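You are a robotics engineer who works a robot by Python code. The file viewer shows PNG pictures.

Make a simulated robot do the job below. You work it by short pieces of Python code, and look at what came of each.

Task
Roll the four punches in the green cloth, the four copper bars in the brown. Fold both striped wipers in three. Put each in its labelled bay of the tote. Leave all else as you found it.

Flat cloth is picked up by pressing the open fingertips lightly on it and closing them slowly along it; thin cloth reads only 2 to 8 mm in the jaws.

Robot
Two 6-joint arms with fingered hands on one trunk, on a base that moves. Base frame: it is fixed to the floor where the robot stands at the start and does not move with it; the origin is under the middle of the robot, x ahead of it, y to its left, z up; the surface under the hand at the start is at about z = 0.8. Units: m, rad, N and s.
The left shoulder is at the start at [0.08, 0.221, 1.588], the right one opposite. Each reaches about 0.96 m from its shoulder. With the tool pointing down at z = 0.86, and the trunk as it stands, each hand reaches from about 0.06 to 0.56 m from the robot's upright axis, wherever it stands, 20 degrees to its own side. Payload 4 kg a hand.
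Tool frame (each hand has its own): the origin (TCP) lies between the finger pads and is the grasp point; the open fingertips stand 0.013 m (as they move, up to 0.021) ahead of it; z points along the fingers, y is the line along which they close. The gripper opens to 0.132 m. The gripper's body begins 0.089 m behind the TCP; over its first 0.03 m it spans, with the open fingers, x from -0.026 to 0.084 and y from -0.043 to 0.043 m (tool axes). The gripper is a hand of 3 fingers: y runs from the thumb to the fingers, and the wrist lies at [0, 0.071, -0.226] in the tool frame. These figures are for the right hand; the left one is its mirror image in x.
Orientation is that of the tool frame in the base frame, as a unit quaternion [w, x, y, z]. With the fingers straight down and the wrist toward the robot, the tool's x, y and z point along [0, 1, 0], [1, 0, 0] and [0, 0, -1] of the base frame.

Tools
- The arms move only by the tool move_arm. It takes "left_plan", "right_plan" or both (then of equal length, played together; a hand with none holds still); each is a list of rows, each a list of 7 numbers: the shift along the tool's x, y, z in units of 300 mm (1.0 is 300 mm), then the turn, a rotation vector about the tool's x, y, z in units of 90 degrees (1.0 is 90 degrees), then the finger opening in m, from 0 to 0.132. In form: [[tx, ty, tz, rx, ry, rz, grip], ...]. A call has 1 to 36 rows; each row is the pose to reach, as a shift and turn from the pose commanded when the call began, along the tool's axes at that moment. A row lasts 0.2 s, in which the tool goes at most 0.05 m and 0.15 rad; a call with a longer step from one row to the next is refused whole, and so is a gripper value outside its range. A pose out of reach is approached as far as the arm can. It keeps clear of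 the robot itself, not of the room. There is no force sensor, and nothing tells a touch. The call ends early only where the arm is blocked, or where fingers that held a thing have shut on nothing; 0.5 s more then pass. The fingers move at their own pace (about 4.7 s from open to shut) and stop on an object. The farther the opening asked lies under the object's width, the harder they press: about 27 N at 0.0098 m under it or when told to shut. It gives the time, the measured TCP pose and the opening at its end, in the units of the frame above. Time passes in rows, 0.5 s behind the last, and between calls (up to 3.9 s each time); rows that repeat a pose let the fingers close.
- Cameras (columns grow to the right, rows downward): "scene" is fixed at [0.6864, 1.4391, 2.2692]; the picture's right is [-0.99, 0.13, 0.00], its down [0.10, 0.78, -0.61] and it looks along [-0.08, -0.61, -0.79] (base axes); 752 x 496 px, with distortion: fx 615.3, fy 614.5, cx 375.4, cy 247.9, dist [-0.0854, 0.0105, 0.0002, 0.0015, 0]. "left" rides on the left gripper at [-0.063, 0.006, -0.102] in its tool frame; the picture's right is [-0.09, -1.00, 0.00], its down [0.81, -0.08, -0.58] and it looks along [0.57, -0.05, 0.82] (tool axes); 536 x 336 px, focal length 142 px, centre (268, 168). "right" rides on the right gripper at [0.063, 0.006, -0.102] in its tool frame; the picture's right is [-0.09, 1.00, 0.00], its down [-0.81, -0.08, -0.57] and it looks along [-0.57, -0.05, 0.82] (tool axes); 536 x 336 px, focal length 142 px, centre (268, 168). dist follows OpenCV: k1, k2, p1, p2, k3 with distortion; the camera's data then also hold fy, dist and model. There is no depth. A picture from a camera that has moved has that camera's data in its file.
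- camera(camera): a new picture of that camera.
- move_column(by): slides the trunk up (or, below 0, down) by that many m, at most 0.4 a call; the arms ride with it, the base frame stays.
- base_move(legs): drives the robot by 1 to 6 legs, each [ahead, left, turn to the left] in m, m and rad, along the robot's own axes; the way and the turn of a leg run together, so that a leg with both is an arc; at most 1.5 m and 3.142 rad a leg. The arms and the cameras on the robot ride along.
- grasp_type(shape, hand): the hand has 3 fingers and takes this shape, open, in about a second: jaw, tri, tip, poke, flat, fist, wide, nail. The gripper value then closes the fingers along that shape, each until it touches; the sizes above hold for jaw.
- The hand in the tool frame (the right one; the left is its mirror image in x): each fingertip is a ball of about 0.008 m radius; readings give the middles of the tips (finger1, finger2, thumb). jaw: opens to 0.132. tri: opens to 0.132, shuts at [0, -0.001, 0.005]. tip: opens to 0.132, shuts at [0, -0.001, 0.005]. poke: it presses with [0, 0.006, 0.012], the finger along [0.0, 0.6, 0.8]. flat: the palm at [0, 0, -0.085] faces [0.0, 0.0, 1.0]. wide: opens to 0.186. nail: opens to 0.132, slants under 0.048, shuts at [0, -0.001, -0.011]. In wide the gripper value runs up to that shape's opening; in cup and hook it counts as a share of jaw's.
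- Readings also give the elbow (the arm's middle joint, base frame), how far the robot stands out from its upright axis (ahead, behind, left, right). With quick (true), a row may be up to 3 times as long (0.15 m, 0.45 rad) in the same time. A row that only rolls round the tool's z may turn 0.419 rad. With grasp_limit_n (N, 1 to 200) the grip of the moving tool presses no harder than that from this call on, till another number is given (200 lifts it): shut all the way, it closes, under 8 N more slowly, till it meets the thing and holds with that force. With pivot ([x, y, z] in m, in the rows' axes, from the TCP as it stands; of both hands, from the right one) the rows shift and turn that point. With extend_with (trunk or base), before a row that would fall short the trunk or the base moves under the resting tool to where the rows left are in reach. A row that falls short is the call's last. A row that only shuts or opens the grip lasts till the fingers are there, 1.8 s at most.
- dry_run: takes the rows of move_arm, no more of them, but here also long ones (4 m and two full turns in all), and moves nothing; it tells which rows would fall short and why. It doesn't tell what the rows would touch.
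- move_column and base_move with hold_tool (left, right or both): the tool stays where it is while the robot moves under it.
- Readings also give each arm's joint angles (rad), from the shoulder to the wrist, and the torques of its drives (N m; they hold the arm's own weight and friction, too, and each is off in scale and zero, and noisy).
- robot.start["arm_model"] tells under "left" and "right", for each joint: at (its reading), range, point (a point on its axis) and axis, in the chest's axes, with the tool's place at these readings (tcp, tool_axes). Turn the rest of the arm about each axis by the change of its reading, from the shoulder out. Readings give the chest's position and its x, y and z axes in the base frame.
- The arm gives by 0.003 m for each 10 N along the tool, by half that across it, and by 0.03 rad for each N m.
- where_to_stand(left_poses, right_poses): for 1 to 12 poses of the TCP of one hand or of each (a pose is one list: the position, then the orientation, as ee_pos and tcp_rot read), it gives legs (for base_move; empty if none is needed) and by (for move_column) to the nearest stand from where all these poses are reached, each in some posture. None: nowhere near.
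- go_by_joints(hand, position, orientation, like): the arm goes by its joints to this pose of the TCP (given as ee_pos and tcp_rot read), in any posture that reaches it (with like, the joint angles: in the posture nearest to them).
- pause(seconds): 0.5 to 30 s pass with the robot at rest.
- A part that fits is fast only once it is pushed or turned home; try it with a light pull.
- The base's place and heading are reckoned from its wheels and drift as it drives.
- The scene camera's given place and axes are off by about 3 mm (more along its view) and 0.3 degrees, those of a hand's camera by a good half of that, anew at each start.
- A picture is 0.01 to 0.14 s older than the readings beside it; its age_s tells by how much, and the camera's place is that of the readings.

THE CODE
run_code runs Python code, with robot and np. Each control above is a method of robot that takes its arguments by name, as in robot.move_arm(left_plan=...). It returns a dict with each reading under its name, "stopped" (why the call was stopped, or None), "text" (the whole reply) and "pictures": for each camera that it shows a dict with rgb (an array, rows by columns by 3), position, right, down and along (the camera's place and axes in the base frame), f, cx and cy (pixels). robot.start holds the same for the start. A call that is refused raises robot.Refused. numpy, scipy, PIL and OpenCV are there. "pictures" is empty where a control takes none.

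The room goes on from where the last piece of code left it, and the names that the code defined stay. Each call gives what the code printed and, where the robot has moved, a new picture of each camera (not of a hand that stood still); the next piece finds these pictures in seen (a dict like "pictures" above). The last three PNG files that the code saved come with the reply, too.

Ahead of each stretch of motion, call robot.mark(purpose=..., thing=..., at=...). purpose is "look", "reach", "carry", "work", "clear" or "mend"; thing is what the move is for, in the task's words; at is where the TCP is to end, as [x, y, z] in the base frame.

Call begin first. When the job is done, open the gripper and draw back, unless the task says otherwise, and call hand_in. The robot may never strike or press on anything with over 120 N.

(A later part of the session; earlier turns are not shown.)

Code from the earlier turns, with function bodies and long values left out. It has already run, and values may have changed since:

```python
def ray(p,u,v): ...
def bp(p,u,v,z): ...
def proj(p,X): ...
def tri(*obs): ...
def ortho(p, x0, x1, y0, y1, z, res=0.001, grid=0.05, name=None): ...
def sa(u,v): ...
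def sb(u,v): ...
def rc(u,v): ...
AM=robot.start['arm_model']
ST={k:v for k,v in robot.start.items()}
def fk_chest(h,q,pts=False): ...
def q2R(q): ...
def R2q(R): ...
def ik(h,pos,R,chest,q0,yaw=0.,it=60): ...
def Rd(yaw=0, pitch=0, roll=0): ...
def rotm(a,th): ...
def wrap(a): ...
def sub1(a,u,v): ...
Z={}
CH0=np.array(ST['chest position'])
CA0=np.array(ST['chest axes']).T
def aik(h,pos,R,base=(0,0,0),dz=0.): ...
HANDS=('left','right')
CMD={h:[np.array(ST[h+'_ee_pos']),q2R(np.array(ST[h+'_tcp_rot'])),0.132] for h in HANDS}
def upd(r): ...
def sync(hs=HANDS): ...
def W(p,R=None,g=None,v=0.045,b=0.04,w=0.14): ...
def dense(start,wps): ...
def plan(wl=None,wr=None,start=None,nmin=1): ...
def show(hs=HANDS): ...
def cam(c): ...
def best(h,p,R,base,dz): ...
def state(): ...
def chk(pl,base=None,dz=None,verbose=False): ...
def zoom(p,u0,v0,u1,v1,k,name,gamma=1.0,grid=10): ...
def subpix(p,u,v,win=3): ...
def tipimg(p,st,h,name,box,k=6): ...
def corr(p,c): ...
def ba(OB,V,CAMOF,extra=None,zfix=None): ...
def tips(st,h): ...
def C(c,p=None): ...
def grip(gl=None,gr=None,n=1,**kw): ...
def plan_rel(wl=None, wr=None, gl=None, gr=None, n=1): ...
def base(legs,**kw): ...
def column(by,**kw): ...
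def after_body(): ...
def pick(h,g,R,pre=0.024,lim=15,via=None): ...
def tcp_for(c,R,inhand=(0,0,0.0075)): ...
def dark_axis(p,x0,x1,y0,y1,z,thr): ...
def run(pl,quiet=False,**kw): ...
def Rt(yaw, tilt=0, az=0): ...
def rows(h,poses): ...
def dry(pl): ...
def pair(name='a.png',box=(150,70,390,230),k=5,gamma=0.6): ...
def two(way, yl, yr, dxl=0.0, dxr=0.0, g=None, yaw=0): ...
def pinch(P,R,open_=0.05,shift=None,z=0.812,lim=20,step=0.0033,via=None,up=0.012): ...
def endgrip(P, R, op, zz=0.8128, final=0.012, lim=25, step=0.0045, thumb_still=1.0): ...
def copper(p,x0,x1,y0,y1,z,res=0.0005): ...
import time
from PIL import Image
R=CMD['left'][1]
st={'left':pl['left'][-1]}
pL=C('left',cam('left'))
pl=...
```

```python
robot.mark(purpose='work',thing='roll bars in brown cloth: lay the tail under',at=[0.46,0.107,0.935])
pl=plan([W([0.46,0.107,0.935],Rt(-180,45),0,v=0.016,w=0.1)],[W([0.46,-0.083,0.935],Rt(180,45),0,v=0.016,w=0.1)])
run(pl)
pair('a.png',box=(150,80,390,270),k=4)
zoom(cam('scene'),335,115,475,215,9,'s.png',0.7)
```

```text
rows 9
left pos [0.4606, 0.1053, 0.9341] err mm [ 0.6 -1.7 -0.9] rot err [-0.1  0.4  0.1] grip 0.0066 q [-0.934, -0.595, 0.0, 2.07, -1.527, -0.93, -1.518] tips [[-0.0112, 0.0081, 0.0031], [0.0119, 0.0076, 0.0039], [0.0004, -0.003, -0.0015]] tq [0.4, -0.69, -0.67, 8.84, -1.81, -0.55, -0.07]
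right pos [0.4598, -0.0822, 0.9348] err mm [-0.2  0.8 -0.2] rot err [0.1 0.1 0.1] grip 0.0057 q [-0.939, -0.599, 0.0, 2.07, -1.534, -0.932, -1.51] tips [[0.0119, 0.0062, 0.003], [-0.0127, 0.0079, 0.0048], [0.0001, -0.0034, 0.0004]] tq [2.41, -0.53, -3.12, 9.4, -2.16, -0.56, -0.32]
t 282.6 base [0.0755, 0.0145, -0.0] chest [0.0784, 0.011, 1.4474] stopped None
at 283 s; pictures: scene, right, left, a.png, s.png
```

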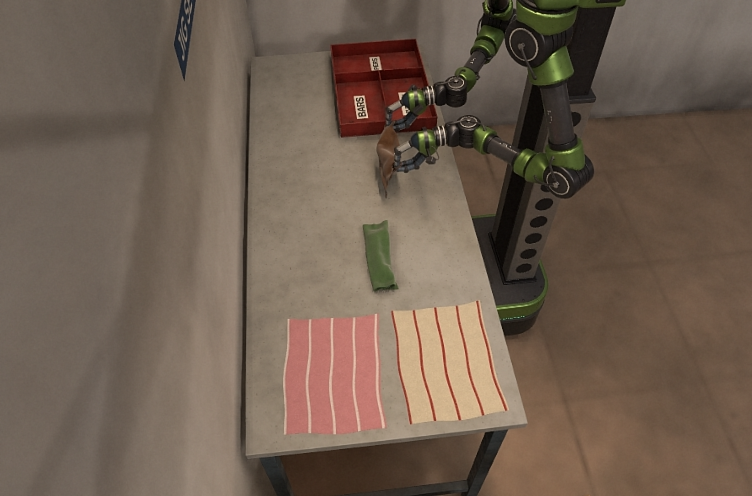

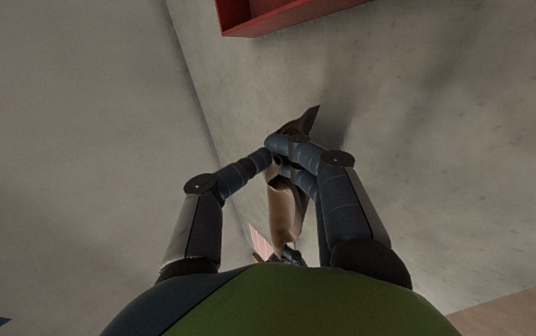

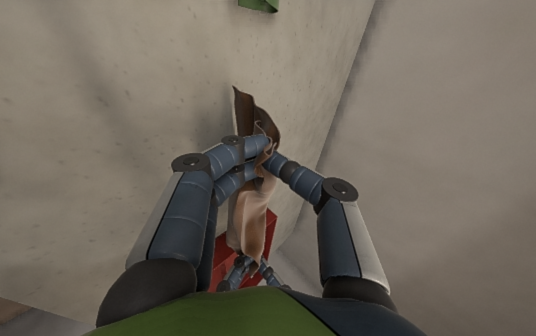

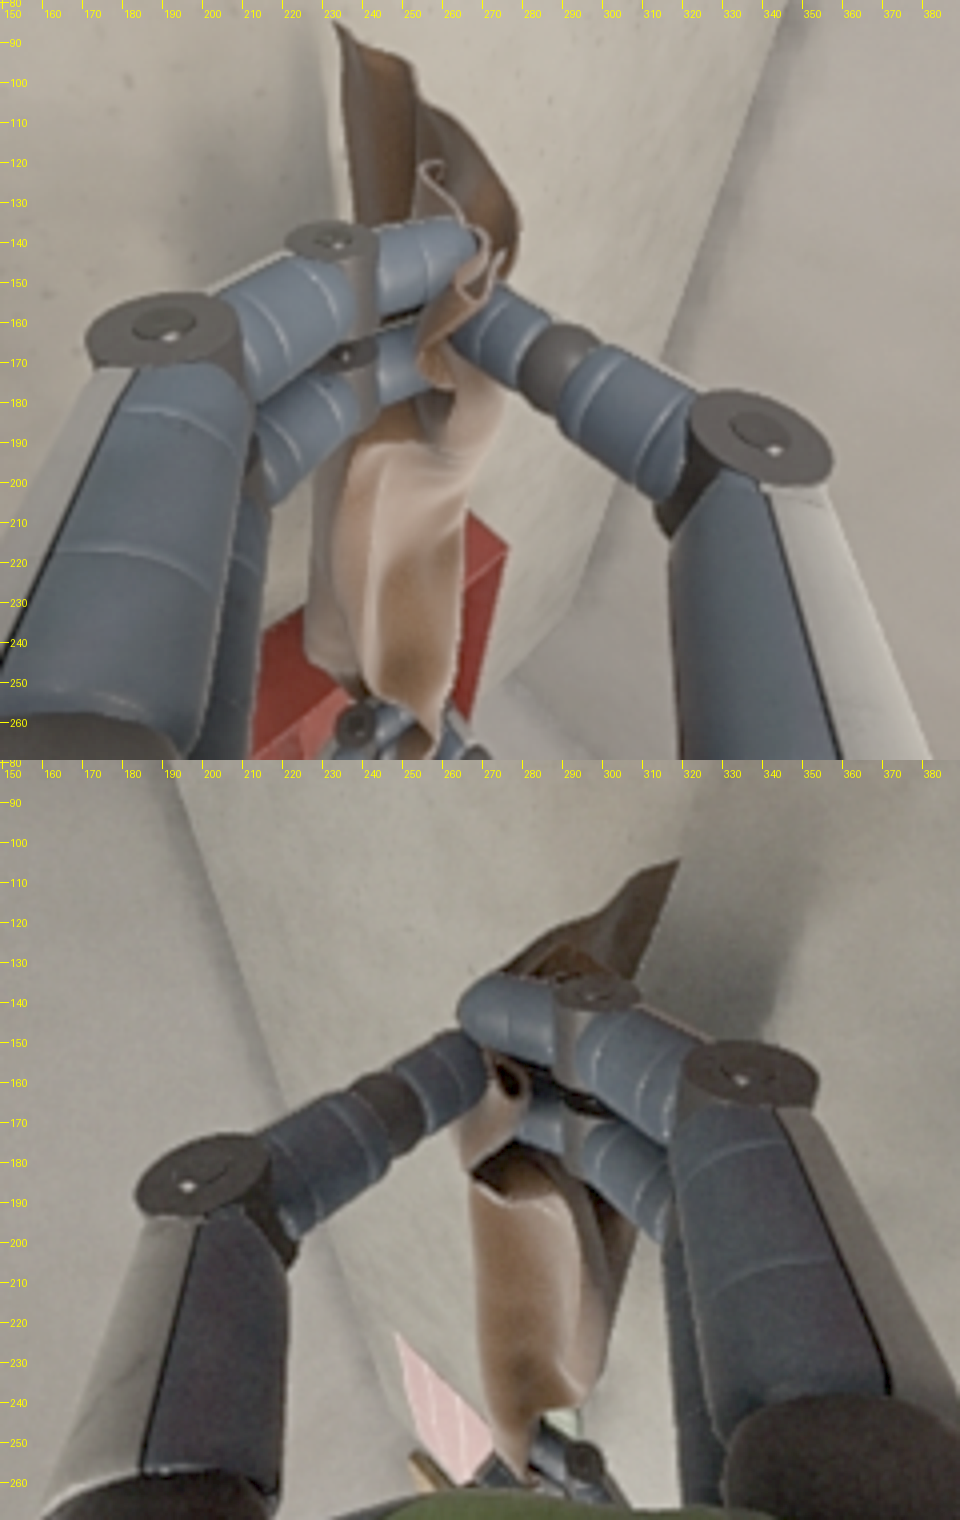

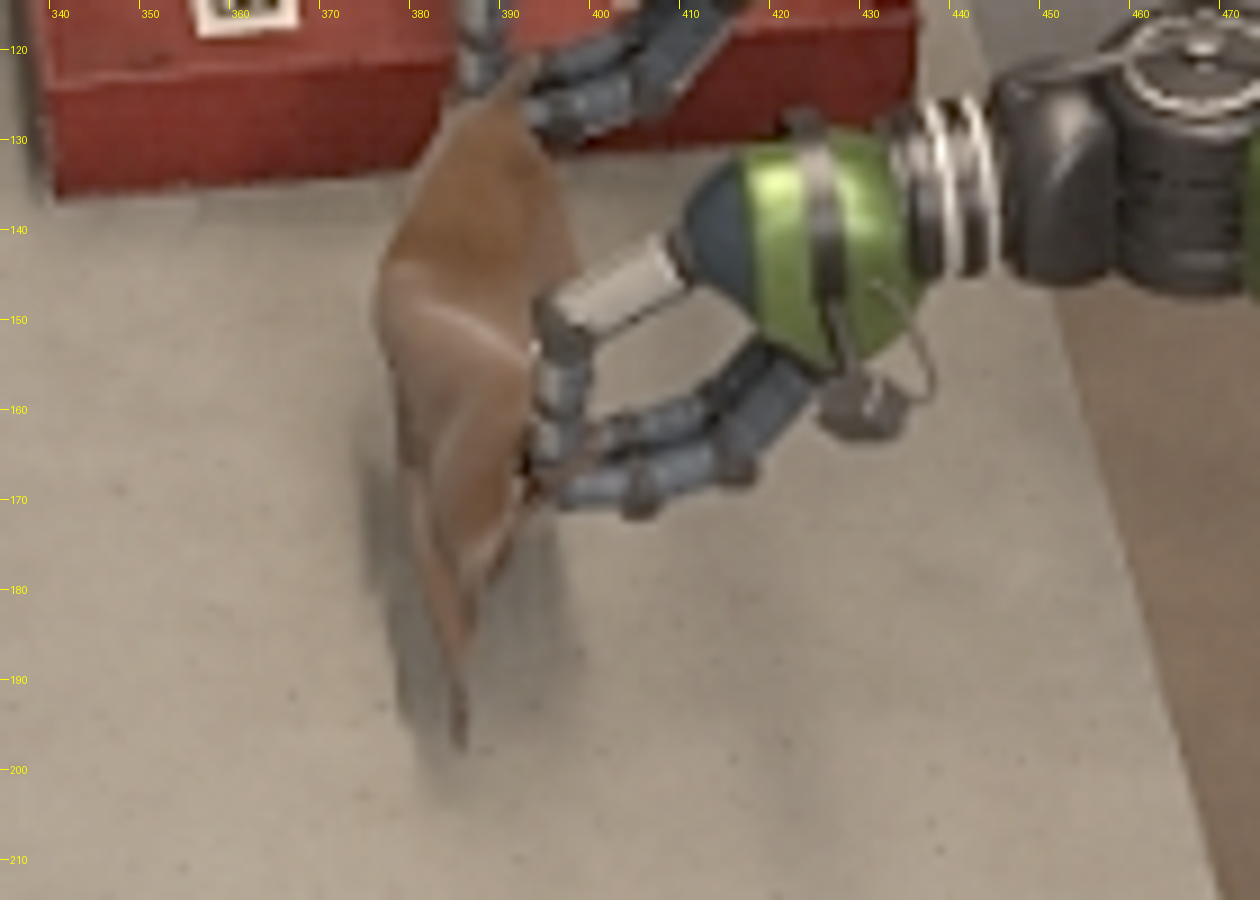

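```python
robot.mark(purpose='work',thing='roll bars in brown cloth: lay the tail under',at=[0.545,0.107,0.832])
way=[(0.466,0.912,45,0.014),(0.535,0.852,45,0.016),(0.547,0.833,45,0.009)]
wl,wr=two(way,0.107,-0.083,g=0)
pl=plan(wl,wr); chk(pl)
run(pl)
pair('a.png',box=(150,80,390,270),k=4)
zoom(cam('scene'),325,125,465,225,9,'s.png',0.7)
```

```text
left N 11 min margin 0.54 at 0 max joint step 0.05 end q [-0.62 -0.35  0.    1.61 -1.84 -0.65 -1.17]
right N 11 min margin 0.53 at 0 max joint step 0.05 end q [-0.59 -0.36  0.    1.62 -1.86 -0.62 -1.16]
rows 11
left pos [0.546, 0.106, 0.8332] err mm [-1.  -1.   0.2] rot err [-0.1 -0.   0.1] grip 0.0066 q [-0.614, -0.356, 0.0, 1.618, -1.852, -0.641, -1.164] tips [[-0.0112, 0.0081, 0.0031], [0.0119, 0.0076, 0.0039], [0.0004, -0.003, -0.0015]] tq [0.11, 2.69, -0.82, 6.34, -0.63, -0.49, 0.02]
right pos [0.5455, -0.0833, 0.8347] err mm [-1.5 -0.3  1.7] rot err [0.3 0.1 0.2] grip 0.0057 q [-0.613, -0.36, 0.0, 1.627, -1.847, -0.634, -1.169] tips [[0.0119, 0.0062, 0.003], [-0.0127, 0.0079, 0.0048], [0.0001, -0.0034, 0.0004]] tq [1.97, 3.08, -2.95, 6.24, -1.07, -0.35, -0.1]
t 286.1 base [0.0755, 0.0145, -0.0] chest [0.0776, 0.0109, 1.4475] stopped None
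at 286 s; pictures: scene, right, left, a.png, s.png
```

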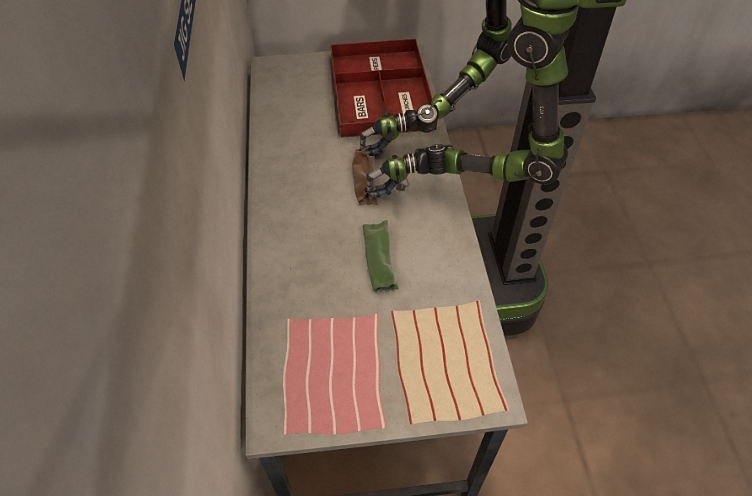

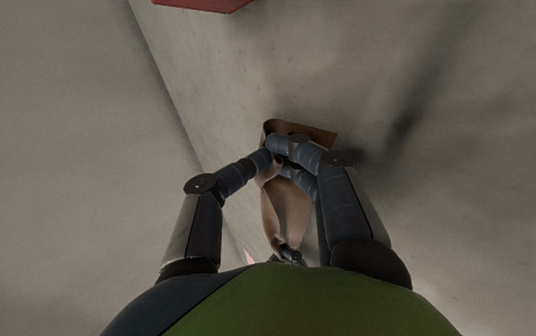

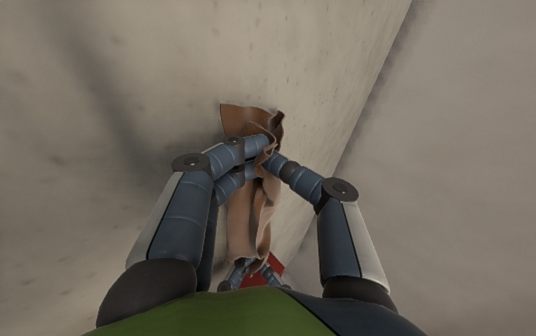

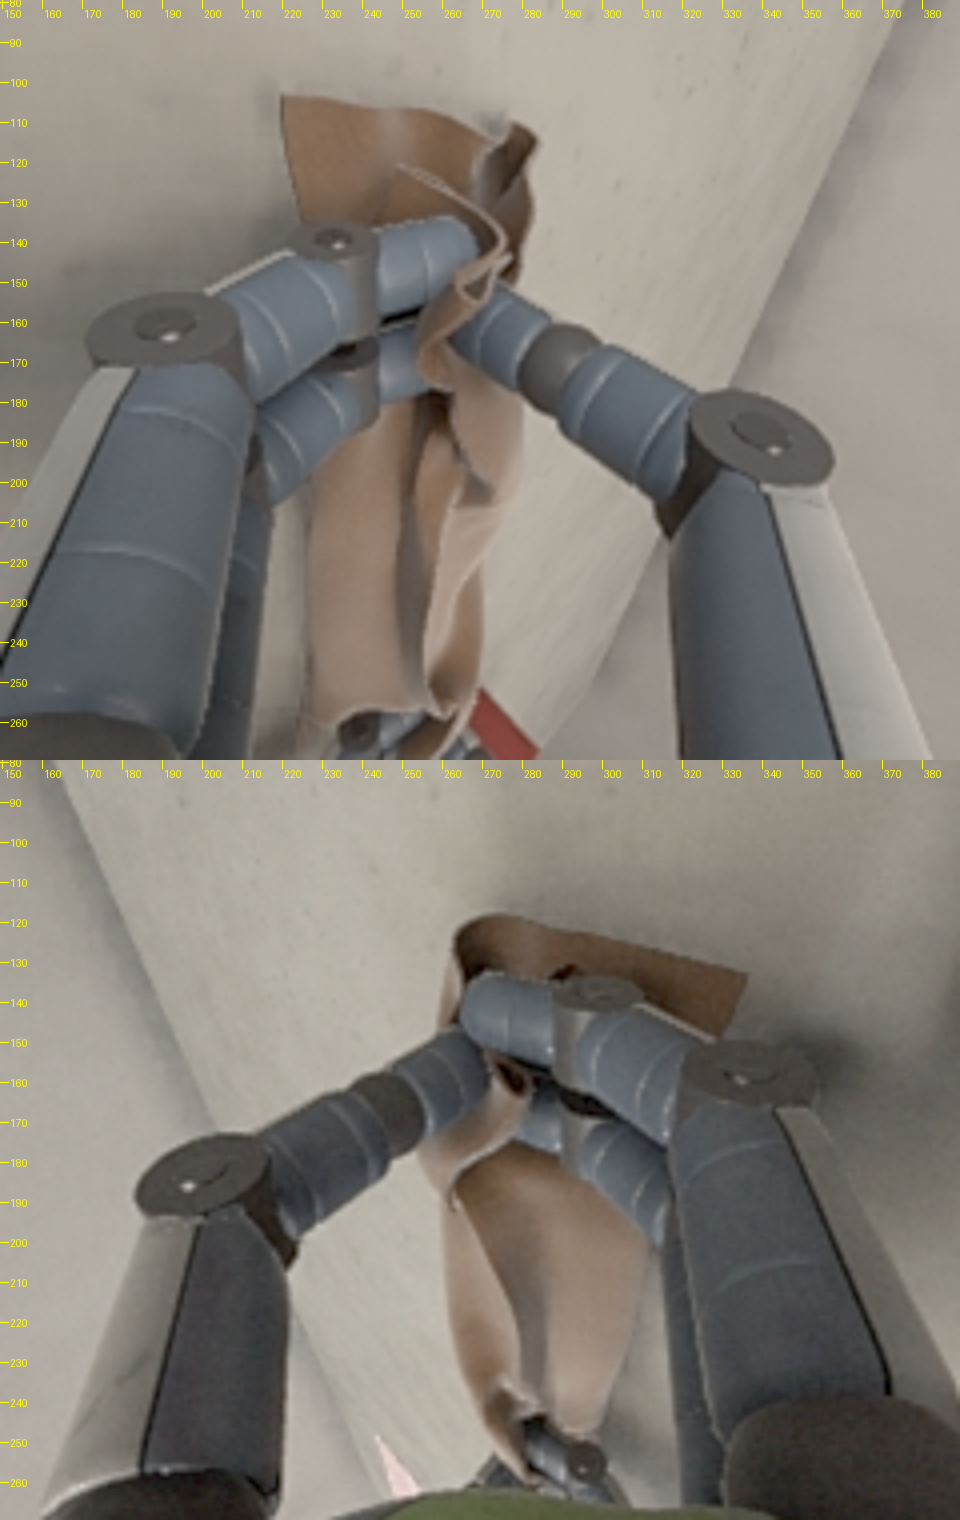

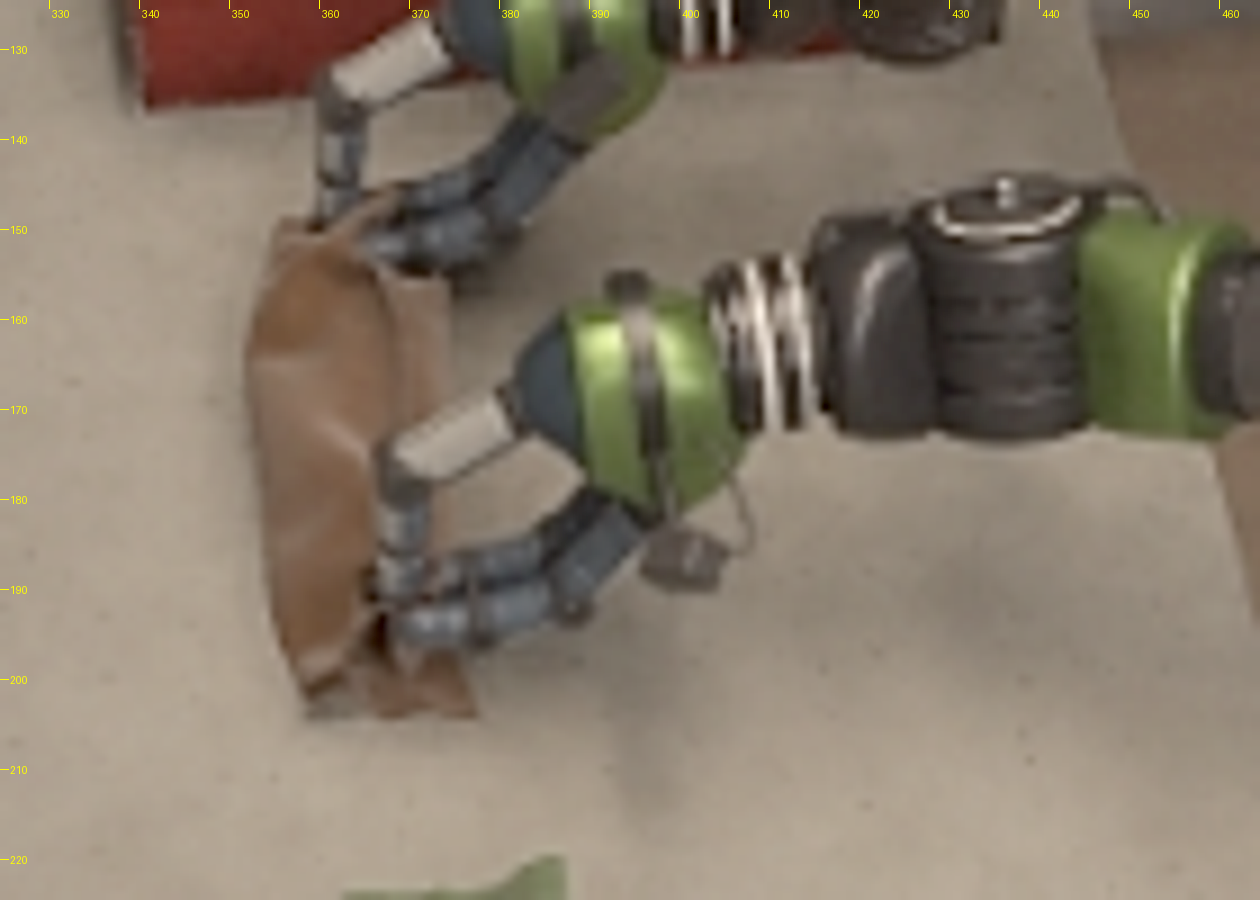

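```python
robot.mark(purpose='work',thing='roll bars in brown cloth: last turn',at=[0.515,0.109,0.828])
wl,wr=two([(0.535,0.833,45,0.008),(0.515,0.828,45,0.008)],0.109,-0.085,g=0)
pl=plan(wl,wr); chk(pl)
run(pl)
pair('a.png',box=(150,80,390,270),k=4)
zoom(cam('scene'),325,125,465,225,9,'s.png',0.7)
```

```text
left N 5 min margin 0.75 at 4 max joint step 0.02 end q [-0.71 -0.41  0.    1.63 -1.83 -0.74 -1.15]
right N 5 min margin 0.73 at 4 max joint step 0.02 end q [-0.68 -0.42  0.    1.64 -1.85 -0.71 -1.14]
rows 5
left pos [0.5146, 0.1077, 0.8282] err mm [-0.4 -1.3  0.2] rot err [-0.1 -0.2  0.1] grip 0.0066 q [-0.702, -0.414, 0.0, 1.641, -1.838, -0.731, -1.143] tips [[-0.0112, 0.0081, 0.0031], [0.0119, 0.0076, 0.0039], [0.0004, -0.003, -0.0015]] tq [0.02, -0.06, -0.23, 6.7, -0.58, -0.48, 0.05]
right pos [0.515, -0.0855, 0.8293] err mm [ 0.  -0.5  1.3] rot err [0.2 0.  0.2] grip 0.0057 q [-0.695, -0.417, 0.0, 1.648, -1.838, -0.721, -1.145] tips [[0.0119, 0.0062, 0.003], [-0.0127, 0.0079, 0.0048], [0.0001, -0.0034, 0.0004]] tq [1.5, 0.42, -2.95, 6.59, -1.02, -0.61, -0.18]
t 287.7 base [0.0755, 0.0145, 0.002] chest [0.078, 0.011, 1.4475] stopped None
at 288 s; pictures: scene, right, left, a.png, s.png
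```

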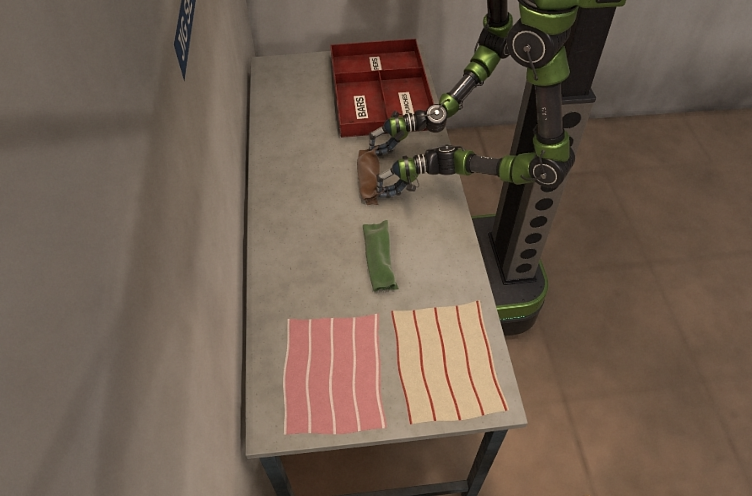

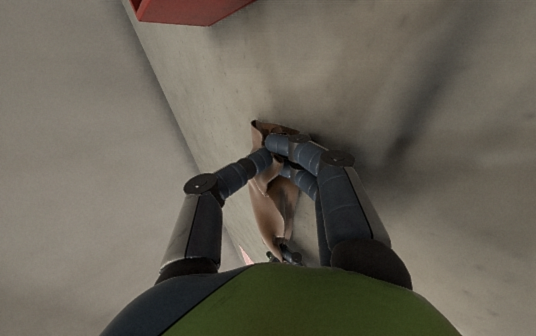

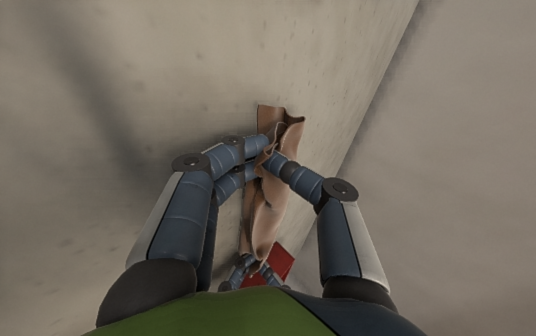

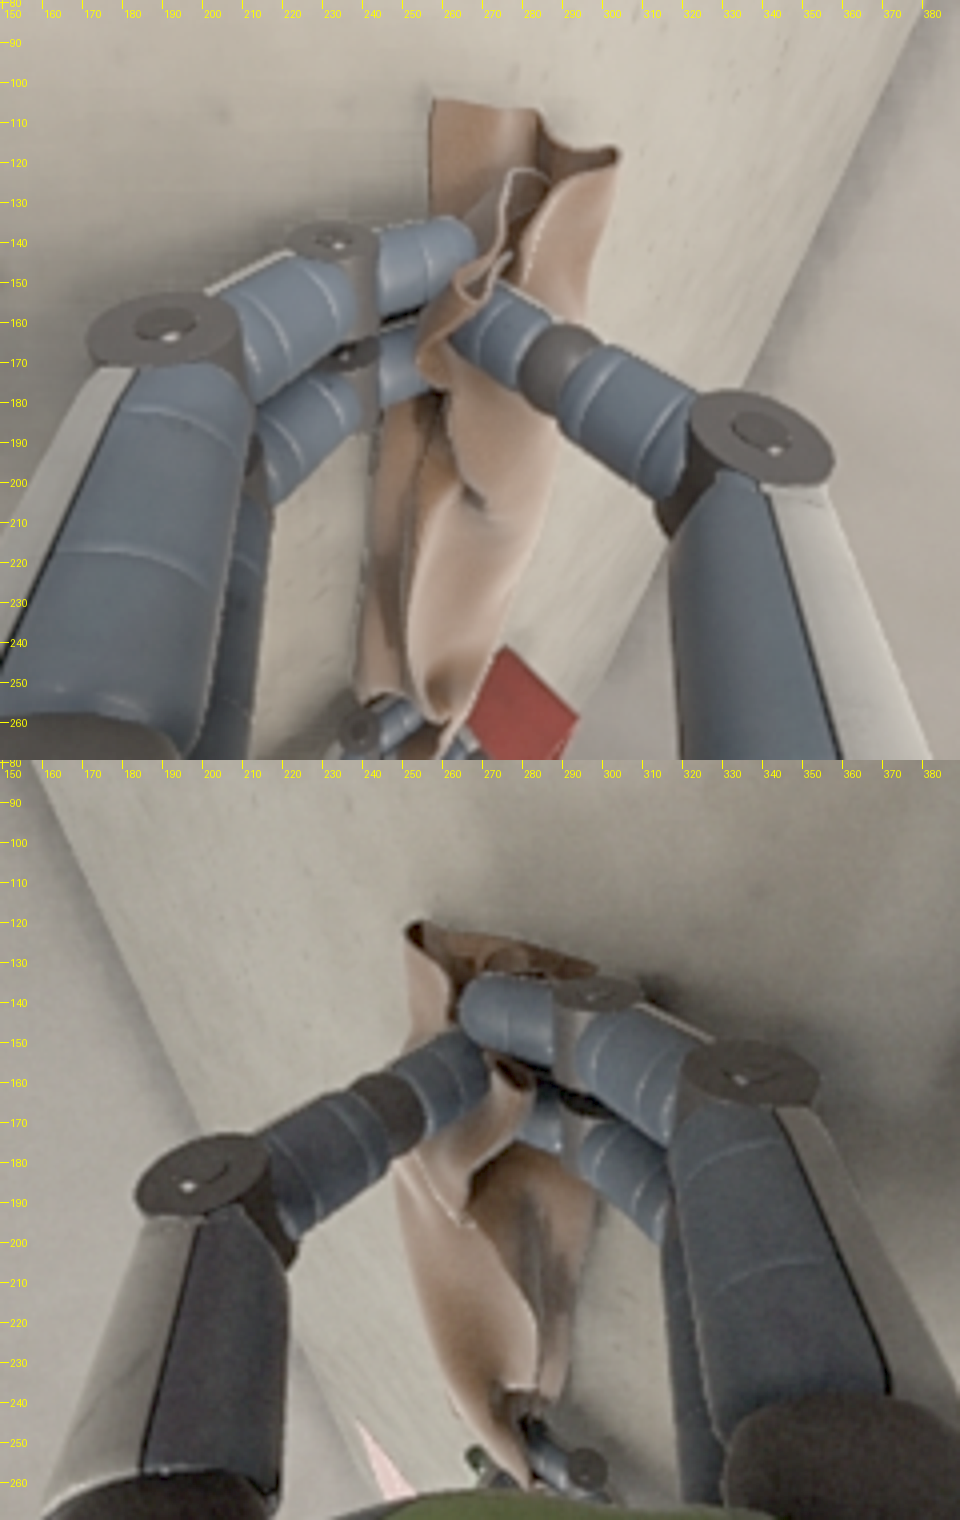

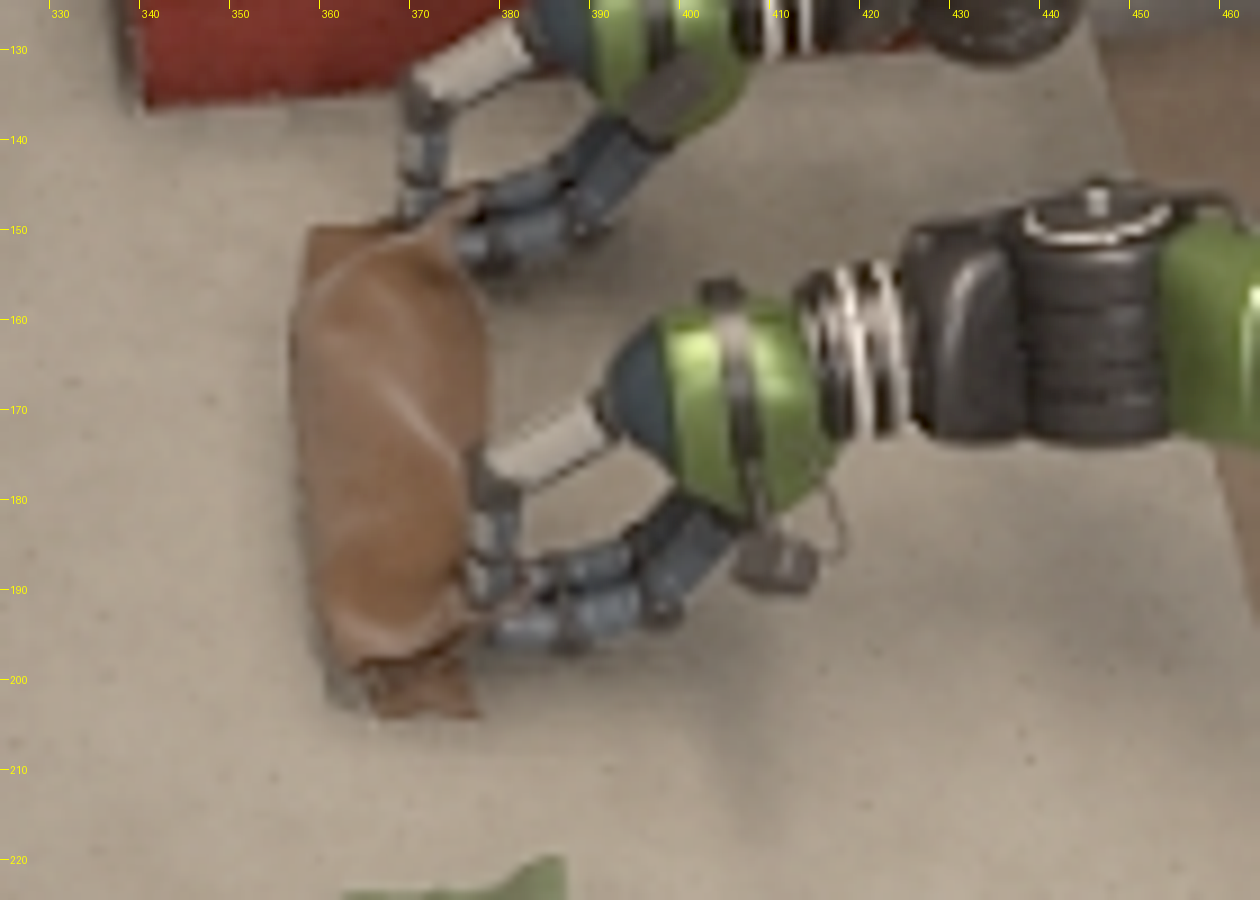

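```python
pS=C('scene',cam('scene'))
ortho(pS,0.22,0.95,0.45,0.93,0.801,0.0006,0.05,'s.png')
print('stands out',ST['stands out'], ST['trunk travel left (down, up)'])
for uv in[(600,120),(700,114),(745,110)]: print(uv,bp(pS,*uv,0.0))
for h in HANDS: print(h,np.round(AM[h]['range'],2).tolist())
print(CH0,CA0)
Image.fromarray(pS['rgb']).resize((1504,992),Image.LANCZOS).save('a.png')
```

```text
stands out [0.45, 0.29, 0.37, 0.37] [-0.7, 0.14]
(600, 120) [-0.8938 -1.0444  0.    ]
(700, 114) [-1.5049 -1.0354  0.    ]
(745, 110) [-1.8002 -1.0438  0.    ]
left [[-1.87, 1.87], [-1.15, 2.16], [0.0, 0.0], [0.03, 2.57], [-2.86, 2.86], [-2.01, 2.01], [-3.0, 3.0]]
right [[-1.87, 1.87], [-1.15, 2.16], [0.0, 0.0], [0.03, 2.57], [-2.86, 2.86], [-2.01, 2.01], [-3.0, 3.0]]
[0.0046 0.0014 1.5874] [[ 1.      0.      0.0029]
 [ 0.      1.      0.0009]
 [-0.0029 -0.0009  1.    ]]
at 288 s; pictures: s.png, a.png
```

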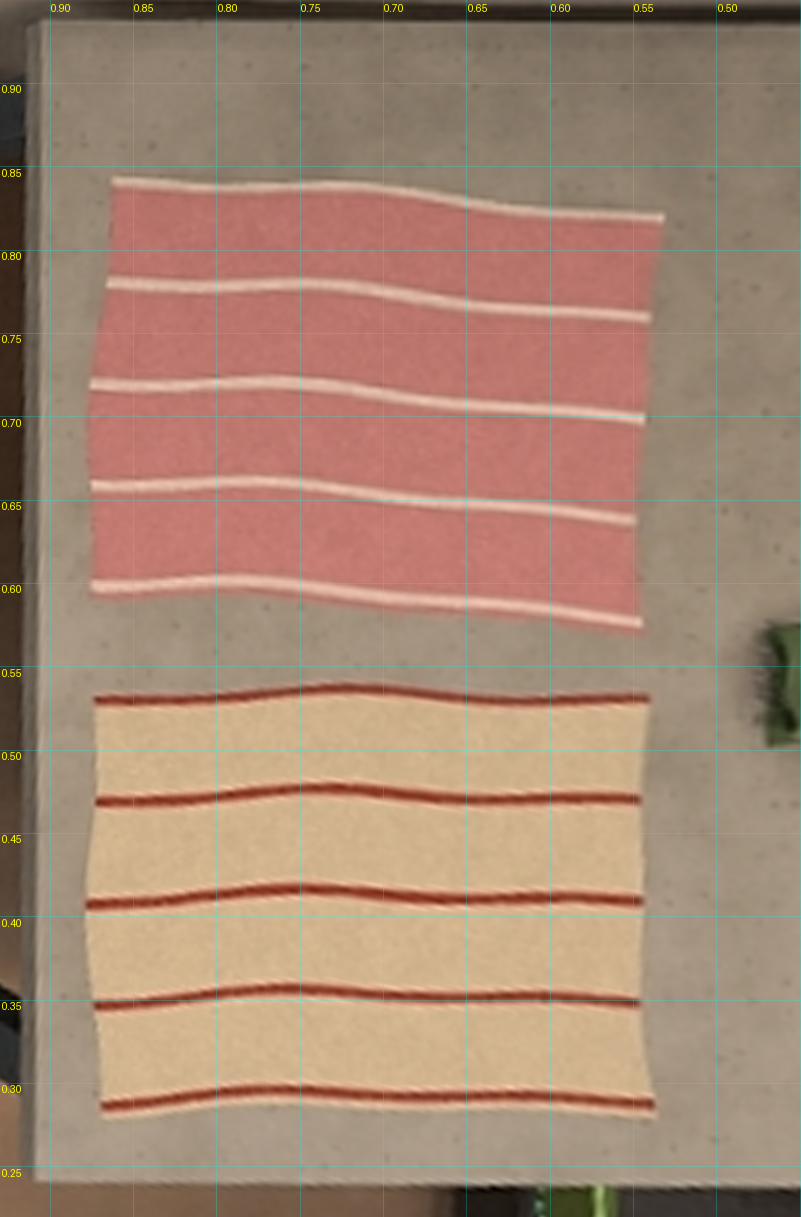

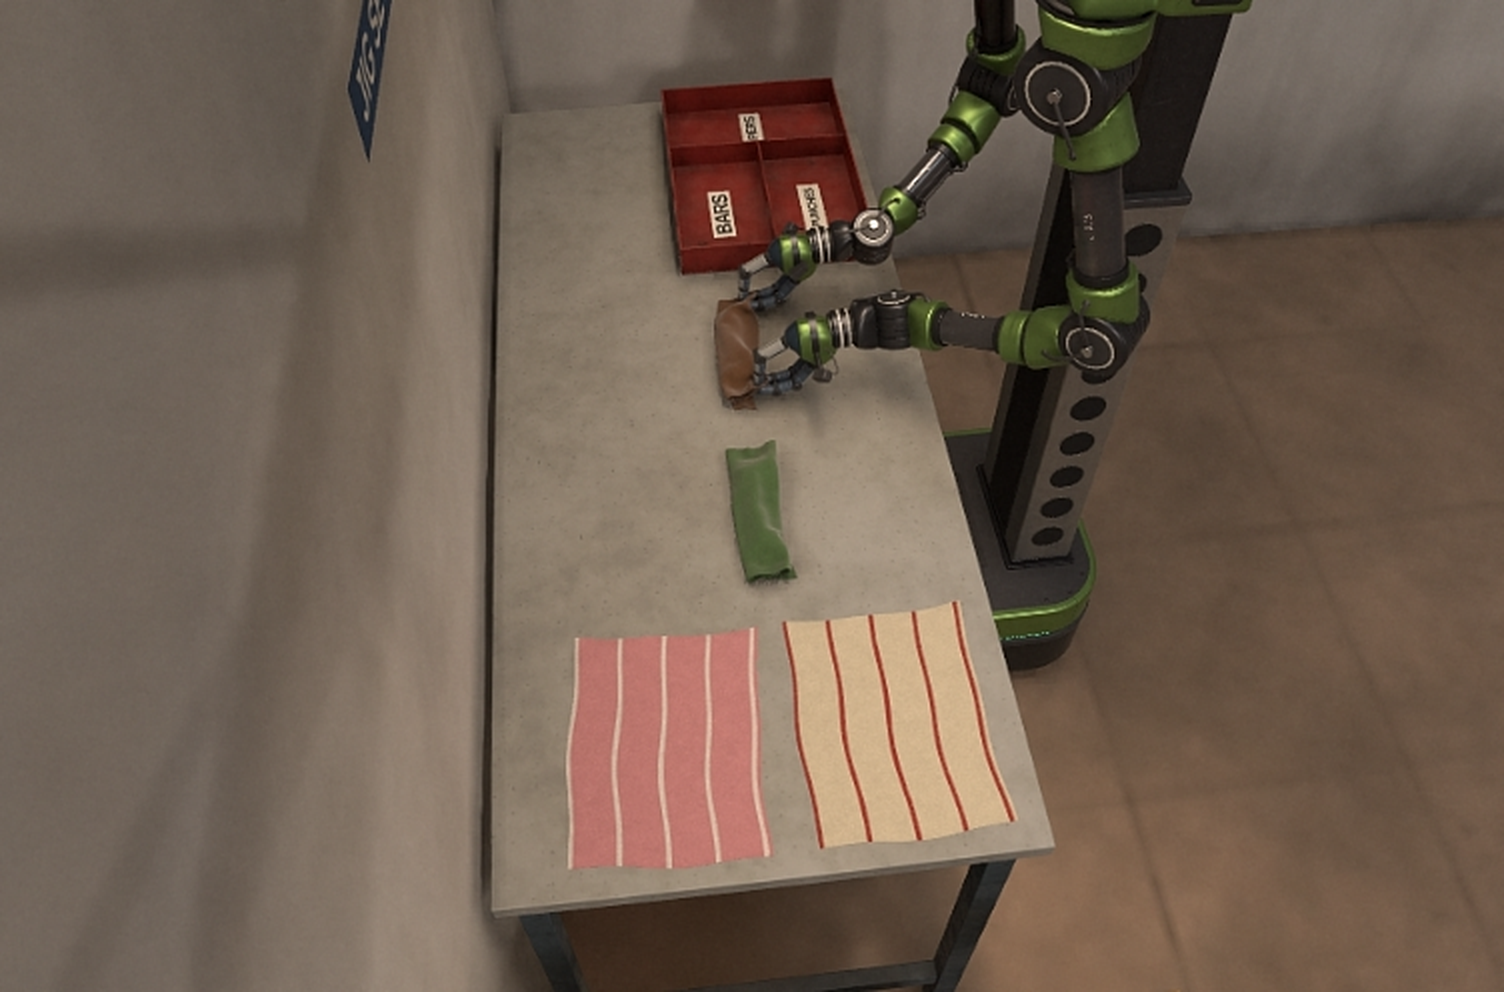

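```python
import itertools
def armpts(h,p,R,base,dz,q):
    Bz=rotm([0,0,1.],base[2]); chest=Bz@(CH0+[0,0,dz])+[base[0],base[1],0]; Cc=Bz@CA0
    T0,Rt0,pp,ax=Z[h]
    R1=rotm(ax[0],q[0])@rotm(ax[1],q[1]); sh=chest+Cc@pp[1]; el=sh+Cc@R1@(pp[3]-pp[1]); wr=el+Cc@R1@rotm(ax[3],q[3])@(pp[5]-pp[3])
    sx=1 if h=='right' else -1
    palm=p+R@np.array([0,0.01,-0.10]); camp=p+R@np.array([0.066*sx,0.006,-0.11])
    return [(sh,el,0.06),(el,wr,0.048),(wr,palm,0.045),(camp,camp+1e-4,0.025),(p+R@np.array([0,0.05,-0.035]),p+R@np.array([0,0.04,-0.09]),0.026),(p+R@np.array([0,-0.05,-0.035]),p+R@np.array([0,-0.04,-0.09]),0.02)]
def segd(a,b,c,d):
    t=np.linspace(0,1,9)[:,None]; A=a+(b-a)*t; B=c+(d-c)*t
    return np.linalg.norm(A[:,None]-B[None],axis=2).min()
def evalcfg(keys,xs,near,yaws,base,dz):
    # keys: (y,z,tilt) ; returns min joint margin, min clearance
    mm=9;cl=9;prev={}
    for y,z,t in keys:
        caps={}
        for h in HANDS:
            x=xs[0] if h==near else xs[1]; R=Rt(yaws[h],t,90); p=np.array([x,y,z])
            s=aik(h,p,R,base,dz)
            if not s: return -9,-9
            m,q=s[1]; mm=min(mm,m,(q[3]-0.45))
            if h in prev and abs(prev[h][6]-q[6])>3: return -8,-8
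            prev[h]=q; caps[h]=armpts(h,p,R,base,dz,q)
        if mm<0.0: return mm,0
        cl=min(cl,min(segd(a,b,c,d)-r1-r2 for a,b,r1 in caps['left'][1:] for c,d,r2 in caps['right'][1:]))
    return mm,cl
KF=[(0.648,0.812,0),(0.63,0.93,0),(0.61,1.04,0),(0.72,0.905,10),(0.63,0.828,40),(0.61,0.83,40),(0.645,0.812,0)]
t0=time.time(); RES={}
for nm,xs in(('cream',(0.318,0.502)),('pink',(0.613,0.797))):
    out=[]
    for near in HANDS:
        for yl_,yr_ in itertools.product((90,-90),(90,-90)):
            best=[]
            for hd in(0,20,40,60):
                for bx in(-0.1,-0.03,0.05,0.12,0.19):
                    for by in(0.25,0.35,0.45,0.53,0.65):
                        if by>0.55 and bx>-0.03: continue
                        for dz in(-0.14,0.0):
                            m,c=evalcfg(KF,xs,near,{'left':yl_,'right':yr_},(bx,by,np.radians(hd)),dz)
                            if m>0.05 and c>0: best.append((round(min(m,0.5)+min(c,0.04)*3,2),round(m,2),round(c,3),hd,bx,by,dz))
            best.sort(reverse=True); RES[nm,near,yl_,yr_]=best
            print(nm,'near',near,yl_,yr_,len(best),best[:3])
print(time.time()-t0)
```

```text
cream near left 90 90 0 []
cream near left 90 -90 27 [(np.float64(0.46), np.float64(0.35), np.float64(0.037), 40, 0.12, 0.53, 0.0), (np.float64(0.46), np.float64(0.35), np.float64(0.036), 40, 0.05, 0.53, 0.0), (np.float64(0.46), np.float64(0.34), np.float64(0.049), 20, 0.12, 0.53, 0.0)]
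cream near left -90 90 0 []
cream near left -90 -90 8 [(np.float64(0.34), np.float64(0.22), np.float64(0.073), 60, 0.19, 0.35, 0.0), (np.float64(0.27), np.float64(0.15), np.float64(0.064), 40, 0.12, 0.35, 0.0), (np.float64(0.23), np.float64(0.11), np.float64(0.082), 60, 0.19, 0.25, 0.0)]
cream near right 90 90 0 []
cream near right 90 -90 11 [(np.float64(0.48), np.float64(0.36), np.float64(0.049), 0, 0.12, 0.53, 0.0), (np.float64(0.42), np.float64(0.3), np.float64(0.049), 0, 0.05, 0.53, 0.0), (np.float64(0.28), np.float64(0.22), np.float64(0.019), 40, 0.19, 0.45, 0.0)]
cream near right -90 90 0 []
cream near right -90 -90 0 []
pink near left 90 90 0 []
pink near left 90 -90 3 [(np.float64(0.19), np.float64(0.08), np.float64(0.038), 20, 0.19, 0.53, -0.14), (np.float64(0.16), np.float64(0.12), np.float64(0.014), 40, 0.19, 0.53, -0.14), (np.float64(0.12), np.float64(0.07), np.float64(0.016), 60, 0.19, 0.45, -0.14)]
pink near left -90 90 0 []
pink near left -90 -90 0 []
pink near right 90 90 0 []
pink near right 90 -90 1 [(np.float64(0.18), np.float64(0.14), np.float64(0.012), 0, 0.19, 0.53, -0.14)]
pink near right -90 90 0 []
pink near right -90 -90 0 []
2.196589946746826
at 288 s; pictures: none, as the robot has not moved
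```

```python
YW={'left':90,'right':-90}
def search(keys,xs,near,hds,bxs,bys,dzs,n=4,ok=lambda *a:True):
    best=[]
    for hd,bx,by,dz in itertools.product(hds,bxs,bys,dzs):
        if not ok(hd,bx,by): continue
        m,c=evalcfg(keys,xs,near,YW,(bx,by,np.radians(hd)),dz)
        if m>0.05 and c>-0.005: best.append((round(float(min(m,0.5)+min(c,0.04)*4),2),round(float(m),2),round(float(c),3),hd,bx,by,dz))
    best.sort(reverse=True); return best[:n]
KF2=[(0.648,0.812,0),(0.62,0.93,0),(0.575,1.04,0),(0.685,0.905,10),(0.595,0.828,40),(0.575,0.83,40),(0.61,0.812,0)]
KB=[(-0.56,0.98,0),(-0.52,0.9,0),(-0.59,0.84,0),(-0.575,0.815,0)]
for near in HANDS:
    print('near',near)
    for hd in(0,10,20,30):
        print(' cream',search(KF2,(0.318,0.502),near,[hd],(-0.03,0.03,0.08,0.13,0.18),(0.45,0.5,0.54),(-0.14,-0.07,0.0),2))
        print(' pink ',search(KF2,(0.613,0.797),near,[hd],(0.17,0.21,0.25),(0.45,0.5,0.54),(-0.14,-0.07,0.0),2))
    for hd in(-20,-10,0,10):
        print(' bay  ',search(KB,(0.348,0.532),near,[hd],(-0.1,-0.04,0.05,0.12),(-0.62,-0.56,-0.5,-0.44,-0.36),(-0.14,-0.07,0.0),2,ok=lambda hd,bx,by:by>=-0.37 or bx<=-0.04))
```

```text
near left
 cream [(0.39, 0.23, 0.049, 0, 0.13, 0.54, 0.0), (0.37, 0.21, 0.041, 0, 0.03, 0.54, -0.07)]
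 pink  [(0.26, 0.11, 0.036, 0, 0.25, 0.54, -0.14), (0.24, 0.1, 0.035, 0, 0.21, 0.54, -0.14)]
 cream [(0.47, 0.31, 0.049, 10, 0.13, 0.54, 0.0), (0.44, 0.3, 0.035, 10, 0.03, 0.54, -0.07)]
 pink  [(0.26, 0.11, 0.037, 10, 0.25, 0.54, -0.07), (0.24, 0.12, 0.032, 10, 0.25, 0.54, -0.14)]
 cream [(0.53, 0.37, 0.044, 20, 0.13, 0.54, 0.0), (0.52, 0.36, 0.043, 20, 0.08, 0.54, 0.0)]
 pink  [(0.38, 0.28, 0.025, 20, 0.25, 0.54, -0.07), (0.38, 0.22, 0.04, 20, 0.25, 0.5, -0.07)]
 cream [(0.58, 0.45, 0.031, 30, 0.08, 0.54, 0.0), (0.58, 0.42, 0.048, 30, 0.08, 0.5, 0.0)]
 pink  [(0.36, 0.24, 0.031, 30, 0.21, 0.5, -0.07), (0.34, 0.22, 0.029, 30, 0.25, 0.5, -0.07)]
 bay   [(0.35, 0.21, 0.035, -20, -0.04, -0.44, -0.14), (0.3, 0.14, 0.049, -20, -0.04, -0.5, -0.14)]
 bay   [(0.47, 0.31, 0.049, -10, -0.04, -0.56, -0.14), (0.46, 0.3, 0.047, -10, -0.04, -0.5, -0.14)]
 bay   [(0.52, 0.36, 0.049, 0, -0.04, -0.5, -0.07), (0.47, 0.32, 0.037, 0, -0.04, -0.44, -0.07)]
 bay   [(0.6, 0.44, 0.049, 10, -0.04, -0.56, -0.07), (0.54, 0.38, 0.049, 10, -0.04, -0.62, -0.07)]
near right
 cream [(0.52, 0.36, 0.049, 0, 0.08, 0.5, 0.0), (0.5, 0.34, 0.049, 0, 0.13, 0.54, 0.0)]
 pink  [(0.34, 0.21, 0.032, 0, 0.25, 0.5, -0.07), (0.27, 0.18, 0.023, 0, 0.21, 0.54, -0.14)]
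 cream [(0.45, 0.29, 0.049, 10, 0.13, 0.54, 0.0), (0.45, 0.29, 0.038, 10, 0.08, 0.45, 0.0)]
 pink  [(0.27, 0.17, 0.026, 10, 0.25, 0.54, -0.14), (0.19, 0.14, 0.013, 10, 0.25, 0.5, -0.14)]
 cream [(0.28, 0.19, 0.024, 20, 0.03, 0.45, -0.07), (0.27, 0.14, 0.032, 20, 0.08, 0.5, -0.07)]
 pink  [(0.17, 0.13, 0.01, 20, 0.25, 0.45, -0.14)]
 cream [(0.24, 0.08, 0.038, 30, 0.18, 0.45, 0.0), (0.21, 0.07, 0.035, 30, 0.08, 0.5, -0.07)]
 pink  []
 bay   [(0.55, 0.39, 0.049, -20, -0.04, -0.56, -0.07), (0.54, 0.38, 0.049, -20, -0.04, -0.5, -0.07)]
 bay   [(0.6, 0.44, 0.049, -10, -0.04, -0.56, -0.07), (0.51, 0.35, 0.049, -10, -0.04, -0.62, -0.07)]
 bay   [(0.48, 0.32, 0.049, 0, -0.04, -0.62, -0.07), (0.47, 0.31, 0.049, 0, -0.04, -0.56, -0.14)]
 bay   [(0.47, 0.31, 0.049, 10, -0.04, -0.56, -0.14), (0.46, 0.3, 0.047, 10, -0.04, -0.62, -0.14)]
at 288 s; pictures: none, as the robot has not moved
```

```python
for dz in(-0.09,-0.07,-0.05,-0.03):
    print(dz,' cream',search(KF2,(0.318,0.502),'right',[0],(-0.03,0.0,0.03,0.06,0.09,0.13),(0.46,0.5,0.54),[dz],2))
    print(dz,' pink ',search(KF2,(0.613,0.797),'right',[0],(0.21,0.23,0.25,0.27),(0.46,0.5,0.54),[dz],2))
    print(dz,' bay  ',search(KB,(0.348,0.532),'right',[0],(-0.08,-0.04),(-0.64,-0.6,-0.56,-0.5),[dz],2))
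def detail(keys,xs,base,dz):
    for y,z,t in keys:
        s=''
        for h,x in(('right',xs[0]),('left',xs[1])):
            a=aik(h,[x,y,z],Rt(YW[h],t,90),base,dz); s+=' %s m %.2f q %s'%(h[0],a[1][0],a[1][1].round(2)) if a else ' none'
        print(y,z,t,s)
detail(KF2,(0.318,0.502),(0.03,0.5,0),-0.05); detail(KF2,(0.613,0.797),(0.25,0.5,0),-0.05)
```

```text
-0.09  cream [(0.38, 0.24, 0.035, 0, -0.03, 0.54, -0.09), (0.36, 0.23, 0.033, 0, 0.0, 0.54, -0.09)]
-0.09  pink  [(0.37, 0.24, 0.034, 0, 0.27, 0.54, -0.09), (0.33, 0.19, 0.036, 0, 0.25, 0.54, -0.09)]
-0.09  bay   [(0.54, 0.38, 0.049, 0, -0.04, -0.6, -0.09), (0.5, 0.34, 0.049, 0, -0.04, -0.56, -0.09)]
-0.07  cream [(0.43, 0.27, 0.041, 0, 0.0, 0.54, -0.07), (0.42, 0.26, 0.041, 0, 0.03, 0.54, -0.07)]
-0.07  pink  [(0.35, 0.19, 0.042, 0, 0.27, 0.54, -0.07), (0.34, 0.22, 0.03, 0, 0.27, 0.5, -0.07)]
-0.07  bay   [(0.51, 0.35, 0.049, 0, -0.04, -0.64, -0.07), (0.44, 0.28, 0.049, 0, -0.04, -0.6, -0.07)]
-0.05  cream [(0.47, 0.31, 0.049, 0, 0.03, 0.54, -0.05), (0.46, 0.3, 0.049, 0, 0.06, 0.54, -0.05)]
-0.05  pink  [(0.36, 0.2, 0.039, 0, 0.27, 0.5, -0.05), (0.32, 0.21, 0.028, 0, 0.27, 0.46, -0.05)]
-0.05  bay   [(0.35, 0.19, 0.049, 0, -0.04, -0.64, -0.05), (0.27, 0.11, 0.049, 0, -0.04, -0.6, -0.05)]
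-0.03  cream [(0.51, 0.35, 0.049, 0, 0.06, 0.54, -0.03), (0.47, 0.31, 0.049, 0, 0.09, 0.54, -0.03)]
-0.03  pink  [(0.31, 0.18, 0.033, 0, 0.27, 0.46, -0.03)]
-0.03  bay   []
0.648 0.812 0  r m 0.76 q [-0.96  0.01  0.    1.29  0.55 -0.78  2.24] l m 0.65 q [-0.01  0.1   0.    1.2   0.72 -1.36  1.39]
0.62 0.93 0  r m 0.60 q [-0.91 -0.11  0.    1.78  0.45 -1.12  2.4 ] l m 0.42 q [-0.08  0.03  0.    1.63  0.7  -1.59  1.69]
0.575 1.04 0  r m 0.42 q [-0.82 -0.16  0.    2.15  0.45 -1.45  2.47] l m 0.25 q [-0.19  0.08  0.    1.89  0.7  -1.76  1.97]
0.685 0.905 10  r m 0.71 q [-0.96 -0.04  0.    1.59  0.61 -0.87  2.29] l m 0.41 q [-0.01  0.03  0.    1.58  0.52 -1.6   1.6 ]
0.595 0.828 40  r m 0.95 q [-0.51 -0.2   0.    1.23  1.68 -1.04  1.05] l m 0.74 q [-0.51  0.26  0.    1.01  0.   -1.27  2.08]
0.575 0.83 40  r m 0.90 q [-0.43 -0.22  0.    1.26  1.64 -1.11  1.06] l m 0.75 q [-0.54  0.29  0.    0.97  0.   -1.26  2.11]
0.61 0.812 0  r m 0.83 q [-0.9  -0.07  0.    1.38  0.58 -0.82  2.17] l m 0.71 q [-0.1   0.1   0.    1.19  0.73 -1.29  1.46]
0.648 0.812 0  r m 0.95 q [-0.81  0.15  0.    1.13  0.64 -0.84  2.05] l m 0.72 q [-0.    0.34  0.    0.85  0.73 -1.29  1.33]
0.62 0.93 0  r m 0.75 q [-0.76  0.02  0.    1.63  0.53 -1.19  2.25] l m 0.45 q [-0.06  0.24  0.    1.37  0.7  -1.56  1.64]
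0.575 1.04 0  r m 0.49 q [-0.67 -0.01  0.    2.    0.53 -1.51  2.34] l m 0.28 q [-0.16  0.27  0.    1.64  0.7  -1.73  1.91]
0.685 0.905 10  r m 0.87 q [-0.81  0.09  0.    1.44  0.71 -0.95  2.13] l m 0.45 q [-0.01  0.24  0.    1.32  0.52 -1.55  1.57]
0.595 0.828 40  r m 0.86 q [-0.39 -0.02  0.    1.06  1.62 -1.15  1.06] l m 0.50 q [-0.43  0.55  0.    0.53  0.   -1.09  2.01]
0.575 0.83 40  r m 0.81 q [-0.33 -0.04  0.    1.09  1.58 -1.2   1.07] l m 0.40 q [-0.47  0.61  0.    0.43  0.   -1.05  2.04]
0.61 0.812 0  r m 1.00 q [-0.74  0.07  0.    1.22  0.65 -0.9   2.  ] l m 0.78 q [-0.09  0.35  0.    0.84  0.75 -1.23  1.38]
at 288 s; pictures: none, as the robot has not moved
```

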